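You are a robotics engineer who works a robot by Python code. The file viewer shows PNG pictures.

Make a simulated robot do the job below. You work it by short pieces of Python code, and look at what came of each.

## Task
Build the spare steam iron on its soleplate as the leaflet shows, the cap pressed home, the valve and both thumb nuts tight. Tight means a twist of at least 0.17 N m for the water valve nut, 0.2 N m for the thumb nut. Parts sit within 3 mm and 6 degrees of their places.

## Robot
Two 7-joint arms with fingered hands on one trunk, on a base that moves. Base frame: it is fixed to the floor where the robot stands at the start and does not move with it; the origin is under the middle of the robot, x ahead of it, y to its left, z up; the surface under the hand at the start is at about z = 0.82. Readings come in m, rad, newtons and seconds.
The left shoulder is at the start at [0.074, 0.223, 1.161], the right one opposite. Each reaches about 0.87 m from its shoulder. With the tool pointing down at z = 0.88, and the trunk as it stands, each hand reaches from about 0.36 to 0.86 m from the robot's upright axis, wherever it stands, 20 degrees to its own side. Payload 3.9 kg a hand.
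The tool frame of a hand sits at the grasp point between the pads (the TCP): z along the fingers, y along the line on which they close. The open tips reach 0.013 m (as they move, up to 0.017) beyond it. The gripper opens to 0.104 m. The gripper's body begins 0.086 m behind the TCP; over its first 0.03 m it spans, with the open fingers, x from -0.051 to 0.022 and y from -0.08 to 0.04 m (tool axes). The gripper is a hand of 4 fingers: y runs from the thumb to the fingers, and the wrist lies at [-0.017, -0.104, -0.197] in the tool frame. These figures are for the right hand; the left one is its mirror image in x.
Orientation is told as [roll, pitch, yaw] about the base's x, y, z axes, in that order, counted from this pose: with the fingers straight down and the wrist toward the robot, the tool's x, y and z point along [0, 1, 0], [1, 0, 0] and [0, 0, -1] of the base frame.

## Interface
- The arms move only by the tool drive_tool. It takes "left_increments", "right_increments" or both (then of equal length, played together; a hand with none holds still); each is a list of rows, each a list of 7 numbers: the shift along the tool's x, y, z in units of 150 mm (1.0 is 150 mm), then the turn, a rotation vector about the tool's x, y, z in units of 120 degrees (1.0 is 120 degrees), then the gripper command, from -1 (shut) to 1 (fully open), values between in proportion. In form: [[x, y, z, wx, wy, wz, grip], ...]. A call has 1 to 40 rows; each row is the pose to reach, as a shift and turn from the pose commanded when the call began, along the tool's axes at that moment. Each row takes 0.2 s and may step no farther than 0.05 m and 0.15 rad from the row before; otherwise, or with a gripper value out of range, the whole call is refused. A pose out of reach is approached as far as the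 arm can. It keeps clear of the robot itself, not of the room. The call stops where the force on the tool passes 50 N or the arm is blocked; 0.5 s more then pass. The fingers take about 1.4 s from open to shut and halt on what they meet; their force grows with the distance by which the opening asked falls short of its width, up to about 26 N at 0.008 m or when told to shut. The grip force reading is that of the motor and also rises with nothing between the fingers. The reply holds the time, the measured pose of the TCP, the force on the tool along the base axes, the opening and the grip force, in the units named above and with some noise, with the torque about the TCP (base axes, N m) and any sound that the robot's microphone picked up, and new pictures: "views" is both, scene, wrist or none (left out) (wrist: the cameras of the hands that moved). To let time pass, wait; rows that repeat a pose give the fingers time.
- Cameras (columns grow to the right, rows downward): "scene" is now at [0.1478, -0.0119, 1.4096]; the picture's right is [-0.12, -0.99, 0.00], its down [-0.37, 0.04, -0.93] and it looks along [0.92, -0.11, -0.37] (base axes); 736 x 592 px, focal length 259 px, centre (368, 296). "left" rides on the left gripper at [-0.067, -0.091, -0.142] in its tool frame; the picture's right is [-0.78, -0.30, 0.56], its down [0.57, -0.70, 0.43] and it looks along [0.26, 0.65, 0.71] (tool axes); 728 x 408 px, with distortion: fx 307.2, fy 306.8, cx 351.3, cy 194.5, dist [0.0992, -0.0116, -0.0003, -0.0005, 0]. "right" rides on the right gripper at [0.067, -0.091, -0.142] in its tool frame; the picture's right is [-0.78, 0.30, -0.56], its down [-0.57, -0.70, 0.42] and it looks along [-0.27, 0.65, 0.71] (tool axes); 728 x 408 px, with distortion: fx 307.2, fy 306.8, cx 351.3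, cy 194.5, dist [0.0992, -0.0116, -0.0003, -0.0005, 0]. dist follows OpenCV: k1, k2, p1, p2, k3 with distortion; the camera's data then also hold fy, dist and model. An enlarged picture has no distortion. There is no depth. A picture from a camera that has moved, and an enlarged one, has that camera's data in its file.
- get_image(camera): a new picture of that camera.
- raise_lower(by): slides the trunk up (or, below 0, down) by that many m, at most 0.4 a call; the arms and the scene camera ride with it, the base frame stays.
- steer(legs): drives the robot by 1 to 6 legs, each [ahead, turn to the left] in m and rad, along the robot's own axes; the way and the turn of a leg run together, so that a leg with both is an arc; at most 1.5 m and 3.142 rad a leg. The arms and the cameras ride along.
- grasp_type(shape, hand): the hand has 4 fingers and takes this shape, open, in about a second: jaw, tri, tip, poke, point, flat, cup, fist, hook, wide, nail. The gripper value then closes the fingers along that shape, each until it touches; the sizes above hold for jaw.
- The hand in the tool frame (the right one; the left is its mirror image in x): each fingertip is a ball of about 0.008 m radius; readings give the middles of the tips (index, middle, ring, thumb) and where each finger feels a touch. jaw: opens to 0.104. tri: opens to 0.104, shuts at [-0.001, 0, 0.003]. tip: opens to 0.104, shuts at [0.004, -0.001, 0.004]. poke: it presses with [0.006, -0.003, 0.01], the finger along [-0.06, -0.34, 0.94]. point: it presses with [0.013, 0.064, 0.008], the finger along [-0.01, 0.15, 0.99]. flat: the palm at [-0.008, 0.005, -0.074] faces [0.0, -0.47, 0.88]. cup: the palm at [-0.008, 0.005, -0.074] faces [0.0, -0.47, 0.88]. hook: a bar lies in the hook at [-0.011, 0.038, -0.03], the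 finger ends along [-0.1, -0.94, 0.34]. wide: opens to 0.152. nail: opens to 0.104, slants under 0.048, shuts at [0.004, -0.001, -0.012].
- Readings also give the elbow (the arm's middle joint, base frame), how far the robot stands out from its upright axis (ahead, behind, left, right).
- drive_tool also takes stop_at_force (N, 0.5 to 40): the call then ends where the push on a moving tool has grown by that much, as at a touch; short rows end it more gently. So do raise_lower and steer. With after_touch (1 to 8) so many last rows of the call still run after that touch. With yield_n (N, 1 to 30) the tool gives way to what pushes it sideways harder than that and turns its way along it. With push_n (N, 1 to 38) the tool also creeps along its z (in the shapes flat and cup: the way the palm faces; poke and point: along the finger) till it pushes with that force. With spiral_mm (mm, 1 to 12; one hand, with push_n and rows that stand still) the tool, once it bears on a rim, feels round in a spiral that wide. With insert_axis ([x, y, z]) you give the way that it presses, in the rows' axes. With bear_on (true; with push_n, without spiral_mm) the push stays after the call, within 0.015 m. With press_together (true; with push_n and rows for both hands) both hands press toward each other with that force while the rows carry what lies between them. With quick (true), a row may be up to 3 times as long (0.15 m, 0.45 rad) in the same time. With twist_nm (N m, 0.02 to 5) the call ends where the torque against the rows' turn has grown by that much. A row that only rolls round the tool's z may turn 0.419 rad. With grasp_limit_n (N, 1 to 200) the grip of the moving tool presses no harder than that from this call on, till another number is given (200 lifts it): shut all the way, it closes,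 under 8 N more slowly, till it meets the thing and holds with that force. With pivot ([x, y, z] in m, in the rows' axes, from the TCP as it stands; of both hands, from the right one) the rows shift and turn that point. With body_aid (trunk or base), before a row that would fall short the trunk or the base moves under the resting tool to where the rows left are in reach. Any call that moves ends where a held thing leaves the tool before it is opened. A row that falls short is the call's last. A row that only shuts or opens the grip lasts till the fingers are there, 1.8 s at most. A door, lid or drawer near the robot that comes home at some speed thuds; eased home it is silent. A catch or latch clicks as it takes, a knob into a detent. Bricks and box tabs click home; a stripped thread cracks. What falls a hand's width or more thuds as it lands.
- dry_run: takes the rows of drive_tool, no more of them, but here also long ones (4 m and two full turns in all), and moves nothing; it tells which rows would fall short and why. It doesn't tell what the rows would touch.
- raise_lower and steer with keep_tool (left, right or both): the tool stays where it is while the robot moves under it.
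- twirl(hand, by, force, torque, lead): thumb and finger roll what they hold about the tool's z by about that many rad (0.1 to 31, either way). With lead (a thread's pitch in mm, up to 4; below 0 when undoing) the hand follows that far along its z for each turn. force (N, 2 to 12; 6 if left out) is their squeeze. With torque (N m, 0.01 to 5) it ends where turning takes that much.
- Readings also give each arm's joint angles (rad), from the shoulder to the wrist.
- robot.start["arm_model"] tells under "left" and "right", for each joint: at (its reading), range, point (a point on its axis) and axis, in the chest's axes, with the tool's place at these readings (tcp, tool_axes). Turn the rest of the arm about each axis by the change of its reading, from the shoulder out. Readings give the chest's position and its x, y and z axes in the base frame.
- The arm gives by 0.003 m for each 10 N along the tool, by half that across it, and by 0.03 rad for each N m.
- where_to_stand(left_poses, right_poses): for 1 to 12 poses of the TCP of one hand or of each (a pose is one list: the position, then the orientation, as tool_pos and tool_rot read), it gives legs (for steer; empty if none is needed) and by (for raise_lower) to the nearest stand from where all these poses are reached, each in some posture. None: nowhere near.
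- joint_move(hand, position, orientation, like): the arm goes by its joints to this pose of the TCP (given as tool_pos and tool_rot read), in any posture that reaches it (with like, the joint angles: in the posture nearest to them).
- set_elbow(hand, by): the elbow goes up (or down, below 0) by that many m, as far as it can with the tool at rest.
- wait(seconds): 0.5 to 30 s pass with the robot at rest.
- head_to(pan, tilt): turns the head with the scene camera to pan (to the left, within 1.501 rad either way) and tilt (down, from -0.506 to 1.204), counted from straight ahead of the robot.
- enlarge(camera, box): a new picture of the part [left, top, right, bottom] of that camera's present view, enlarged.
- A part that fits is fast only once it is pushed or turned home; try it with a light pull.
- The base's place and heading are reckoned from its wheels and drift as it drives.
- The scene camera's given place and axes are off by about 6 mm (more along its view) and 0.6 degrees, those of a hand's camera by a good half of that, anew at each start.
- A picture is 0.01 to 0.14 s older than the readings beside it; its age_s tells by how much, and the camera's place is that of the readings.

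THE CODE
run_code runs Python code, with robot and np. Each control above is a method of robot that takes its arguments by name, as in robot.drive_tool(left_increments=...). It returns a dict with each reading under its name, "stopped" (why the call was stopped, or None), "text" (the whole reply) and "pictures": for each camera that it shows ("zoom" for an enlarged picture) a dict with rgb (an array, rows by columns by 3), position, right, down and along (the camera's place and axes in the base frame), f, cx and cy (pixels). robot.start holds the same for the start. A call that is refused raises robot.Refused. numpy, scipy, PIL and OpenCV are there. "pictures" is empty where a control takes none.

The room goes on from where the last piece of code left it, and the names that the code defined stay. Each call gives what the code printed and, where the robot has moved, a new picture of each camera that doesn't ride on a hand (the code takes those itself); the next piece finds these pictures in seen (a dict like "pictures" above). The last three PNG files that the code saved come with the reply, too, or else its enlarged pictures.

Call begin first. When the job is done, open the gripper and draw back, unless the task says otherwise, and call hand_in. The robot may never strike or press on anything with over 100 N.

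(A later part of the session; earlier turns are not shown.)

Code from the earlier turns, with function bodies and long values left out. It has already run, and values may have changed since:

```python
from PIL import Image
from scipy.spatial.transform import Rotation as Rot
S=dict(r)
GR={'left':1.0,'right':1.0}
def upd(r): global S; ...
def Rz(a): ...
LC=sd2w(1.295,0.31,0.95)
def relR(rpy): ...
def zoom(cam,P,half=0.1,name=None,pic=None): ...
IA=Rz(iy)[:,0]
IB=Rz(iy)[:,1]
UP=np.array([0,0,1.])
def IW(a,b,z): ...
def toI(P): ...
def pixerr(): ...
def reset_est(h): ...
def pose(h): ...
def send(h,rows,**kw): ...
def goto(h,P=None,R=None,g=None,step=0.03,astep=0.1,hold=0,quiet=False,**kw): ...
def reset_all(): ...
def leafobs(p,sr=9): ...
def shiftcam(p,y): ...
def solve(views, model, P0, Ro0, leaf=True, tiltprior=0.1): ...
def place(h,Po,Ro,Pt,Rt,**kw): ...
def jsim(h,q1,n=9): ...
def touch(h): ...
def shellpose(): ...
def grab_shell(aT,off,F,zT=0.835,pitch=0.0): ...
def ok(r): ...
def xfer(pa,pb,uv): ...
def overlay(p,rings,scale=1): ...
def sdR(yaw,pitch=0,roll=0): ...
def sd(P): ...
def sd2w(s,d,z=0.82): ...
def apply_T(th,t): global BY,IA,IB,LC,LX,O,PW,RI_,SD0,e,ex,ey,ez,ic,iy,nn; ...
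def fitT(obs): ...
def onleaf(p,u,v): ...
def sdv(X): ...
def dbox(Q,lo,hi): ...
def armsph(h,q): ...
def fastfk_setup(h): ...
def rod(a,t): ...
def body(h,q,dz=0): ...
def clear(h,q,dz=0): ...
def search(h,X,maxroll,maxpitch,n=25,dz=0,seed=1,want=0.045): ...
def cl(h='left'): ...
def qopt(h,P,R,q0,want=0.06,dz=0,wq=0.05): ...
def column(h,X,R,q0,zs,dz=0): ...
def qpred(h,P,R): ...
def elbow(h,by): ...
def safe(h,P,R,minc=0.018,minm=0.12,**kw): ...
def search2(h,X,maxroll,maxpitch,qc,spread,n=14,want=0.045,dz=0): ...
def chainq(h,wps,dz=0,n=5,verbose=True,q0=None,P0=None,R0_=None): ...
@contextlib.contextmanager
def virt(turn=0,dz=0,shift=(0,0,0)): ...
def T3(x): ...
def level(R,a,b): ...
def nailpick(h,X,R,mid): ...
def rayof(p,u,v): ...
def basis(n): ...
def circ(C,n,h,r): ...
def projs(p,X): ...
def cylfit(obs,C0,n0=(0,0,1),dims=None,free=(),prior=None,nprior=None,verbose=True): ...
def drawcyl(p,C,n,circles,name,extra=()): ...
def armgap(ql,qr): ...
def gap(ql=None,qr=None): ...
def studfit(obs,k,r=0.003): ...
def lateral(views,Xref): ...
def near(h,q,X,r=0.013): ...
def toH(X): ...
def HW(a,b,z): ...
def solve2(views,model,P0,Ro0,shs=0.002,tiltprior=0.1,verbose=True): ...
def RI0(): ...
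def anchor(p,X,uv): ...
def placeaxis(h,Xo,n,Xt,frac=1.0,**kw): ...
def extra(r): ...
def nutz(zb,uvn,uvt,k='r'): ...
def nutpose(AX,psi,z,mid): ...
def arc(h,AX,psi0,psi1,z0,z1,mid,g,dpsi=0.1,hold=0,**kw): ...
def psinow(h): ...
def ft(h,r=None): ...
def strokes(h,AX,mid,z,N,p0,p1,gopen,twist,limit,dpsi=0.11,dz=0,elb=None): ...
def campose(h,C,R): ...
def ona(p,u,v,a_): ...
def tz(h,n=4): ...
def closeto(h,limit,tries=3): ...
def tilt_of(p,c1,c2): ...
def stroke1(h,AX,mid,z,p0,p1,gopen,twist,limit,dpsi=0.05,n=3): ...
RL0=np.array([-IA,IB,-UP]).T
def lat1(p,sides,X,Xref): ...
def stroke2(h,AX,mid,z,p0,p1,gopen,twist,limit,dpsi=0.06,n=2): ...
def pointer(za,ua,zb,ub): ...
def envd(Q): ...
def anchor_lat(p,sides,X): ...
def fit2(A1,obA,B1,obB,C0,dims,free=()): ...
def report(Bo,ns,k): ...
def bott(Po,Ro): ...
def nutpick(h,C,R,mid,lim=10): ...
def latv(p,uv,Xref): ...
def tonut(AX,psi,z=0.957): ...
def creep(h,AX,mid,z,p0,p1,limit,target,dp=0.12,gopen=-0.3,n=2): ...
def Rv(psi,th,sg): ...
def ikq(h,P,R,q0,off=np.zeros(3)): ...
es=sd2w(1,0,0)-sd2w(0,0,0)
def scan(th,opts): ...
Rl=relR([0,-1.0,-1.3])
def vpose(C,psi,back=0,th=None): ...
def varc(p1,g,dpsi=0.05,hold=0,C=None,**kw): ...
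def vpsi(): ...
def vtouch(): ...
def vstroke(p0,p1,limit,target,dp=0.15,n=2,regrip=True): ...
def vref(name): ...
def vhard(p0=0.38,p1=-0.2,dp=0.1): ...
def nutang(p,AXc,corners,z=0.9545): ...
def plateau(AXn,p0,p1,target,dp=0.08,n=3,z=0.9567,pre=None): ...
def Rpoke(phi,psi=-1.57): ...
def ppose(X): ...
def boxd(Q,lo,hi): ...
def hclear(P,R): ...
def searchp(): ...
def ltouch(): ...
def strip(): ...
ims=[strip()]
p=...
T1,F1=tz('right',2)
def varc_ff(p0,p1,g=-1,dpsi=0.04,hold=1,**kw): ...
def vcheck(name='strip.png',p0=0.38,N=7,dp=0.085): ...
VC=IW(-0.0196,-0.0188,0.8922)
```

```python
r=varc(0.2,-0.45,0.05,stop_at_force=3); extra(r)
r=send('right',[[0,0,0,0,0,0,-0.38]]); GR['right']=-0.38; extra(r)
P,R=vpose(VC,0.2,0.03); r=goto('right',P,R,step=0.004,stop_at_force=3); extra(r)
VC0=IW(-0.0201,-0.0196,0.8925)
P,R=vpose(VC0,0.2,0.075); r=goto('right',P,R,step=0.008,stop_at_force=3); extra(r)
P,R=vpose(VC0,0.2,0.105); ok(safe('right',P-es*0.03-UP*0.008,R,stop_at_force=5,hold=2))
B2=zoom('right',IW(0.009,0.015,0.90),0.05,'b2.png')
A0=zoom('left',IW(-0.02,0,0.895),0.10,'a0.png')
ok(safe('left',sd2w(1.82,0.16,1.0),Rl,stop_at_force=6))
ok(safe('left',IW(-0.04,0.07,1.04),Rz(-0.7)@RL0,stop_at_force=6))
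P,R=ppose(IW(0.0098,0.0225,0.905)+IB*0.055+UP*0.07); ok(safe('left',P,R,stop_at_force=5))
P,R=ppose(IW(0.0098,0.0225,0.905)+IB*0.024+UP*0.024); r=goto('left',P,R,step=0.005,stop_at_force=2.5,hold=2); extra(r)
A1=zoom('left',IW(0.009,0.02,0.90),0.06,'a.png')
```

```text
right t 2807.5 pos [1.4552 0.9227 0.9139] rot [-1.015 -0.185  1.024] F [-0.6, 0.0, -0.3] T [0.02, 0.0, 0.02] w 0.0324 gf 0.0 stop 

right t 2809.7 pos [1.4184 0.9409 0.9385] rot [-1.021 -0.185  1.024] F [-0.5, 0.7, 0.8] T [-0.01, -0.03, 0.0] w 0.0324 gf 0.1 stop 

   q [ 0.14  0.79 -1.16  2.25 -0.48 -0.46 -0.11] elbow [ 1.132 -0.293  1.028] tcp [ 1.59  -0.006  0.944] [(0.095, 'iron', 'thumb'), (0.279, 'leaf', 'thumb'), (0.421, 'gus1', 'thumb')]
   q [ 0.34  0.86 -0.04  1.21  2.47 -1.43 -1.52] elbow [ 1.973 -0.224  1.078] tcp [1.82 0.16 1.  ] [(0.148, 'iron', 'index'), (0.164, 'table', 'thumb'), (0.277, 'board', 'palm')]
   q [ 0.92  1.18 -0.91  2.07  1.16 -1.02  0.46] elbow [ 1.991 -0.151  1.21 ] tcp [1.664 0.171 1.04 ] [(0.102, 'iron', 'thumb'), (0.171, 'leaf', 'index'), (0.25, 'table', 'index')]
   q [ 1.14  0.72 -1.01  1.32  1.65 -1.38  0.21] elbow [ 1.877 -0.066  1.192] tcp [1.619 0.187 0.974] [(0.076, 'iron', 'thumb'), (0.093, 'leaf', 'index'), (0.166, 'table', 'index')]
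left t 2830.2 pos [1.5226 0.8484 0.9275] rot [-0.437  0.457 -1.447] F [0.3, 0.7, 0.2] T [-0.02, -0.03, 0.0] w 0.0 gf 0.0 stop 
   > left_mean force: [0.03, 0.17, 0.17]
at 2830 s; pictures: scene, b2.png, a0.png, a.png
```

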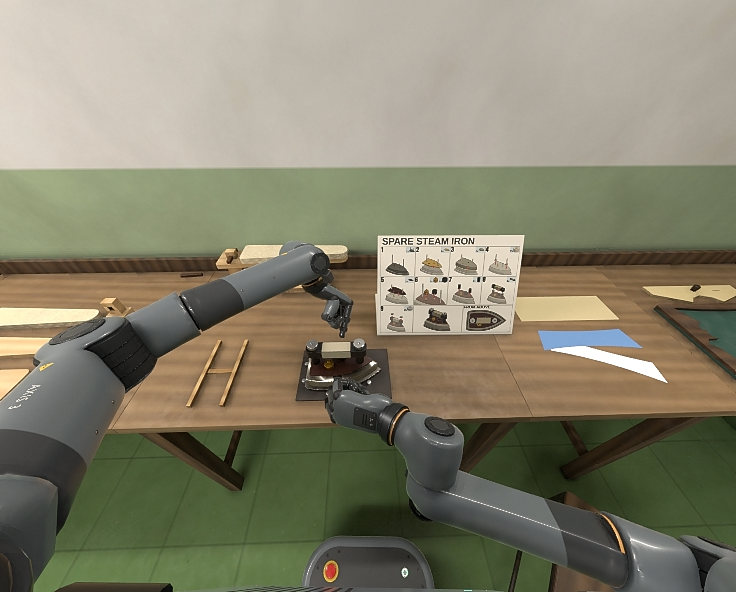

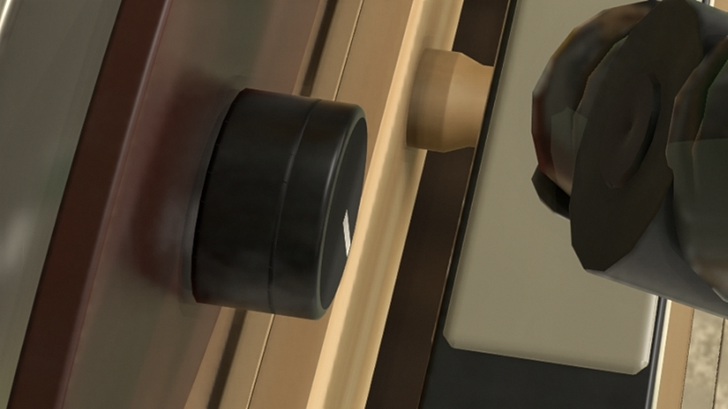

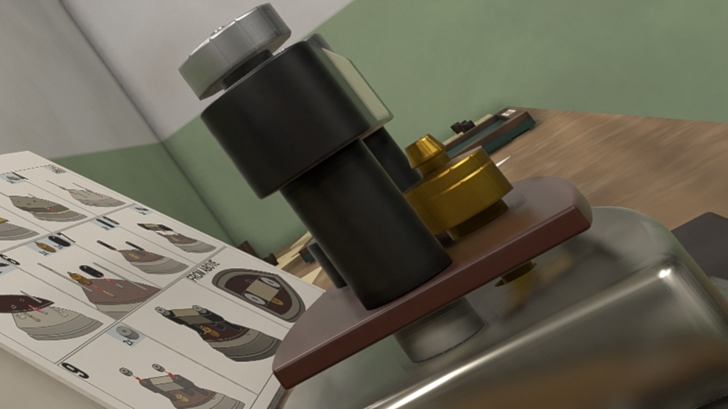

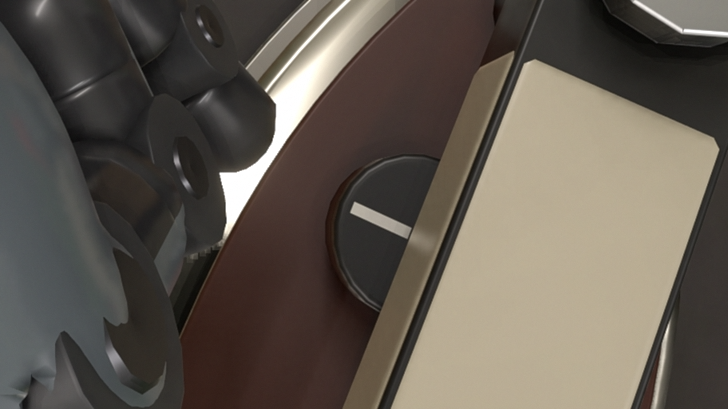

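```python
P,R=ppose(IW(0.0098,0.0225,0.905)+IB*0.055+UP*0.07); r=goto('left',P,R,step=0.008,stop_at_force=4); extra(r)
ok(safe('left',IW(-0.04,0.07,1.05),Rz(-0.7)@RL0,stop_at_force=6))
ok(safe('left',sd2w(1.86,0.14,1.09),relR([0,-0.5,-0.9]),stop_at_force=6))
P,R=pose('right'); ok(safe('right',sd2w(1.45,0.03,1.0),R,stop_at_force=6))
ok(safe('right',sd2w(1.33,0.06,1.08),relR([0,-0.6,0.9]),stop_at_force=6))
for h_ in ('left','right'):
    r=upd(robot.grasp_type(shape='jaw',hand=h_)); GR[h_]=1.0; reset_all(); extra(r)
print(S['left_grip_width'],S['right_grip_width'])
Z1=zoom('scene',IW(0,0,0.88),0.14,'s1.png'); zl=zoom('scene',LC,0.2,'leaf.png')
```

```text
left t 2833.2 pos [1.5461 0.8294 0.9736] rot [-0.43   0.462 -1.438] F [0.6, 0.1, -1.0] T [-0.01, 0.0, 0.02] w 0.0 gf 0.0 stop 

   q [ 0.96  1.2  -0.92  2.07  1.19 -1.01  0.46] elbow [ 1.992 -0.15   1.219] tcp [1.665 0.171 1.05 ] [(0.114, 'iron', 'thumb'), (0.177, 'leaf', 'index'), (0.256, 'gus1', 'index')]
   q [ 0.12  1.73 -0.16  1.84  2.7  -0.69 -1.15] elbow [ 2.047 -0.302  1.291] tcp [1.86  0.14  1.091] [(0.218, 'iron', 'index'), (0.285, 'table', 'thumb'), (0.344, 'board', 'palm')]
NOT MOVED, predicted (0.1, 'iron', 'thumb') [-0.04  1.3  -0.72  2.41 -0.28 -0.12  0.03] 0.10083819800173321
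Traceback (most recent call last):
  File "code359", line 4, in <module>
    P,R=pose('right'); ok(safe('right',sd2w(1.45,0.03,1.0),R,stop_at_force=6))
                          ~~~~^^^^^^^^^^^^^^^^^^^^^^^^^^^^^^^^^^^^^^^^^^^^^^^
  File "code131", line 4, in safe
    if c[0]<minc or mg<minm: print('NOT MOVED, predicted',c,q.round(2),mg); raise RuntimeError('clearance')
                                                                            ^^^^^^^^^^^^^^^^^^^^^^^^^^^^^^^
RuntimeError: clearance
at 2846 s; pictures: scene
```

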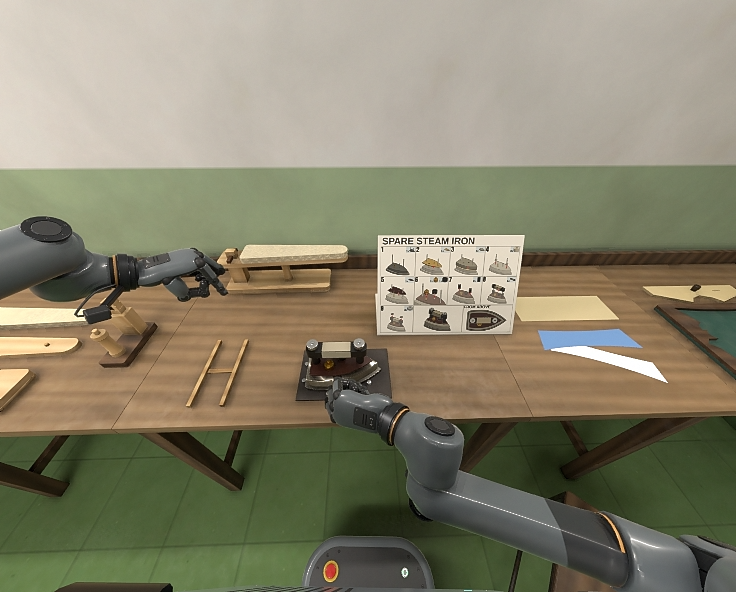

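```python
P,R=pose('right'); ok(safe('right',sd2w(1.42,0.016,0.95),R,stop_at_force=6))
ok(safe('right',sd2w(1.33,0.09,1.0),R,stop_at_force=6))
ok(safe('right',sd2w(1.30,0.11,1.05),relR([0,-0.6,0.9]),stop_at_force=6))
for h_ in ('left','right'):
    r=upd(robot.grasp_type(shape='jaw',hand=h_)); GR[h_]=1.0; reset_all(); extra(r)
print(S['left_grip_width'],S['right_grip_width'])
Z1=zoom('scene',IW(0,0,0.88),0.14,'s1.png'); zl=zoom('scene',LC,0.22,'leaf.png')
```

```text
q [-0.27  1.2  -0.61  2.3  -0.38  0.05 -0.02] elbow [ 1.055 -0.378  1.125] tcp [1.42  0.015 0.95 ] [(0.106, 'iron', 'index'), (0.144, 'table', 'thumb'), (0.264, 'leaf', 'thumb')]
   q [-0.19  1.41 -0.4   2.12 -0.19  0.3   0.12] elbow [ 1.034 -0.349  1.184] tcp [1.33  0.091 0.999] [(0.183, 'iron', 'index'), (0.193, 'table', 'thumb'), (0.223, 'leaf', 'thumb')]
   q [ 0.13  1.72 -0.63  2.05  0.27  0.42  1.03] elbow [ 1.029 -0.312  1.274] tcp [1.3  0.11 1.05] [(0.225, 'leaf', 'palm'), (0.239, 'table', 'thumb'), (0.259, 'gus2', 'palm')]


0.1033 0.0981
at 2864 s; pictures: scene, s1.png, leaf.png
```

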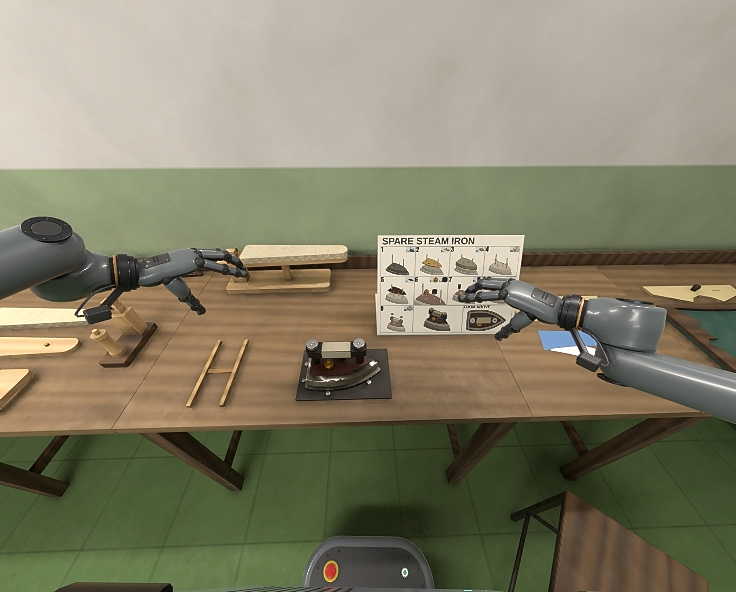

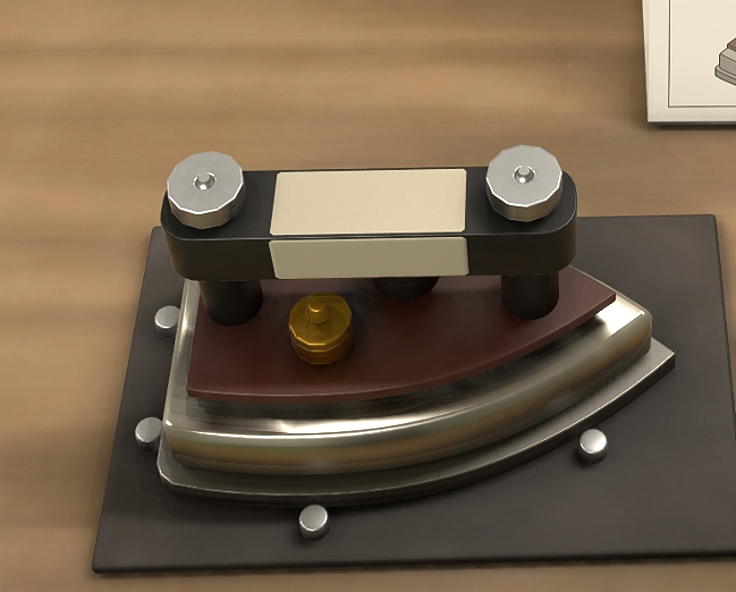

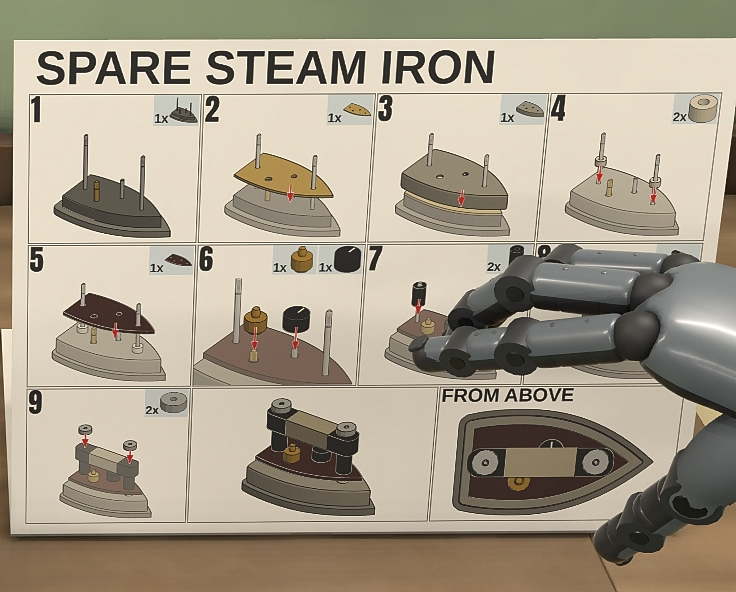

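Request:
hand_in()

```text
Handed in.
```

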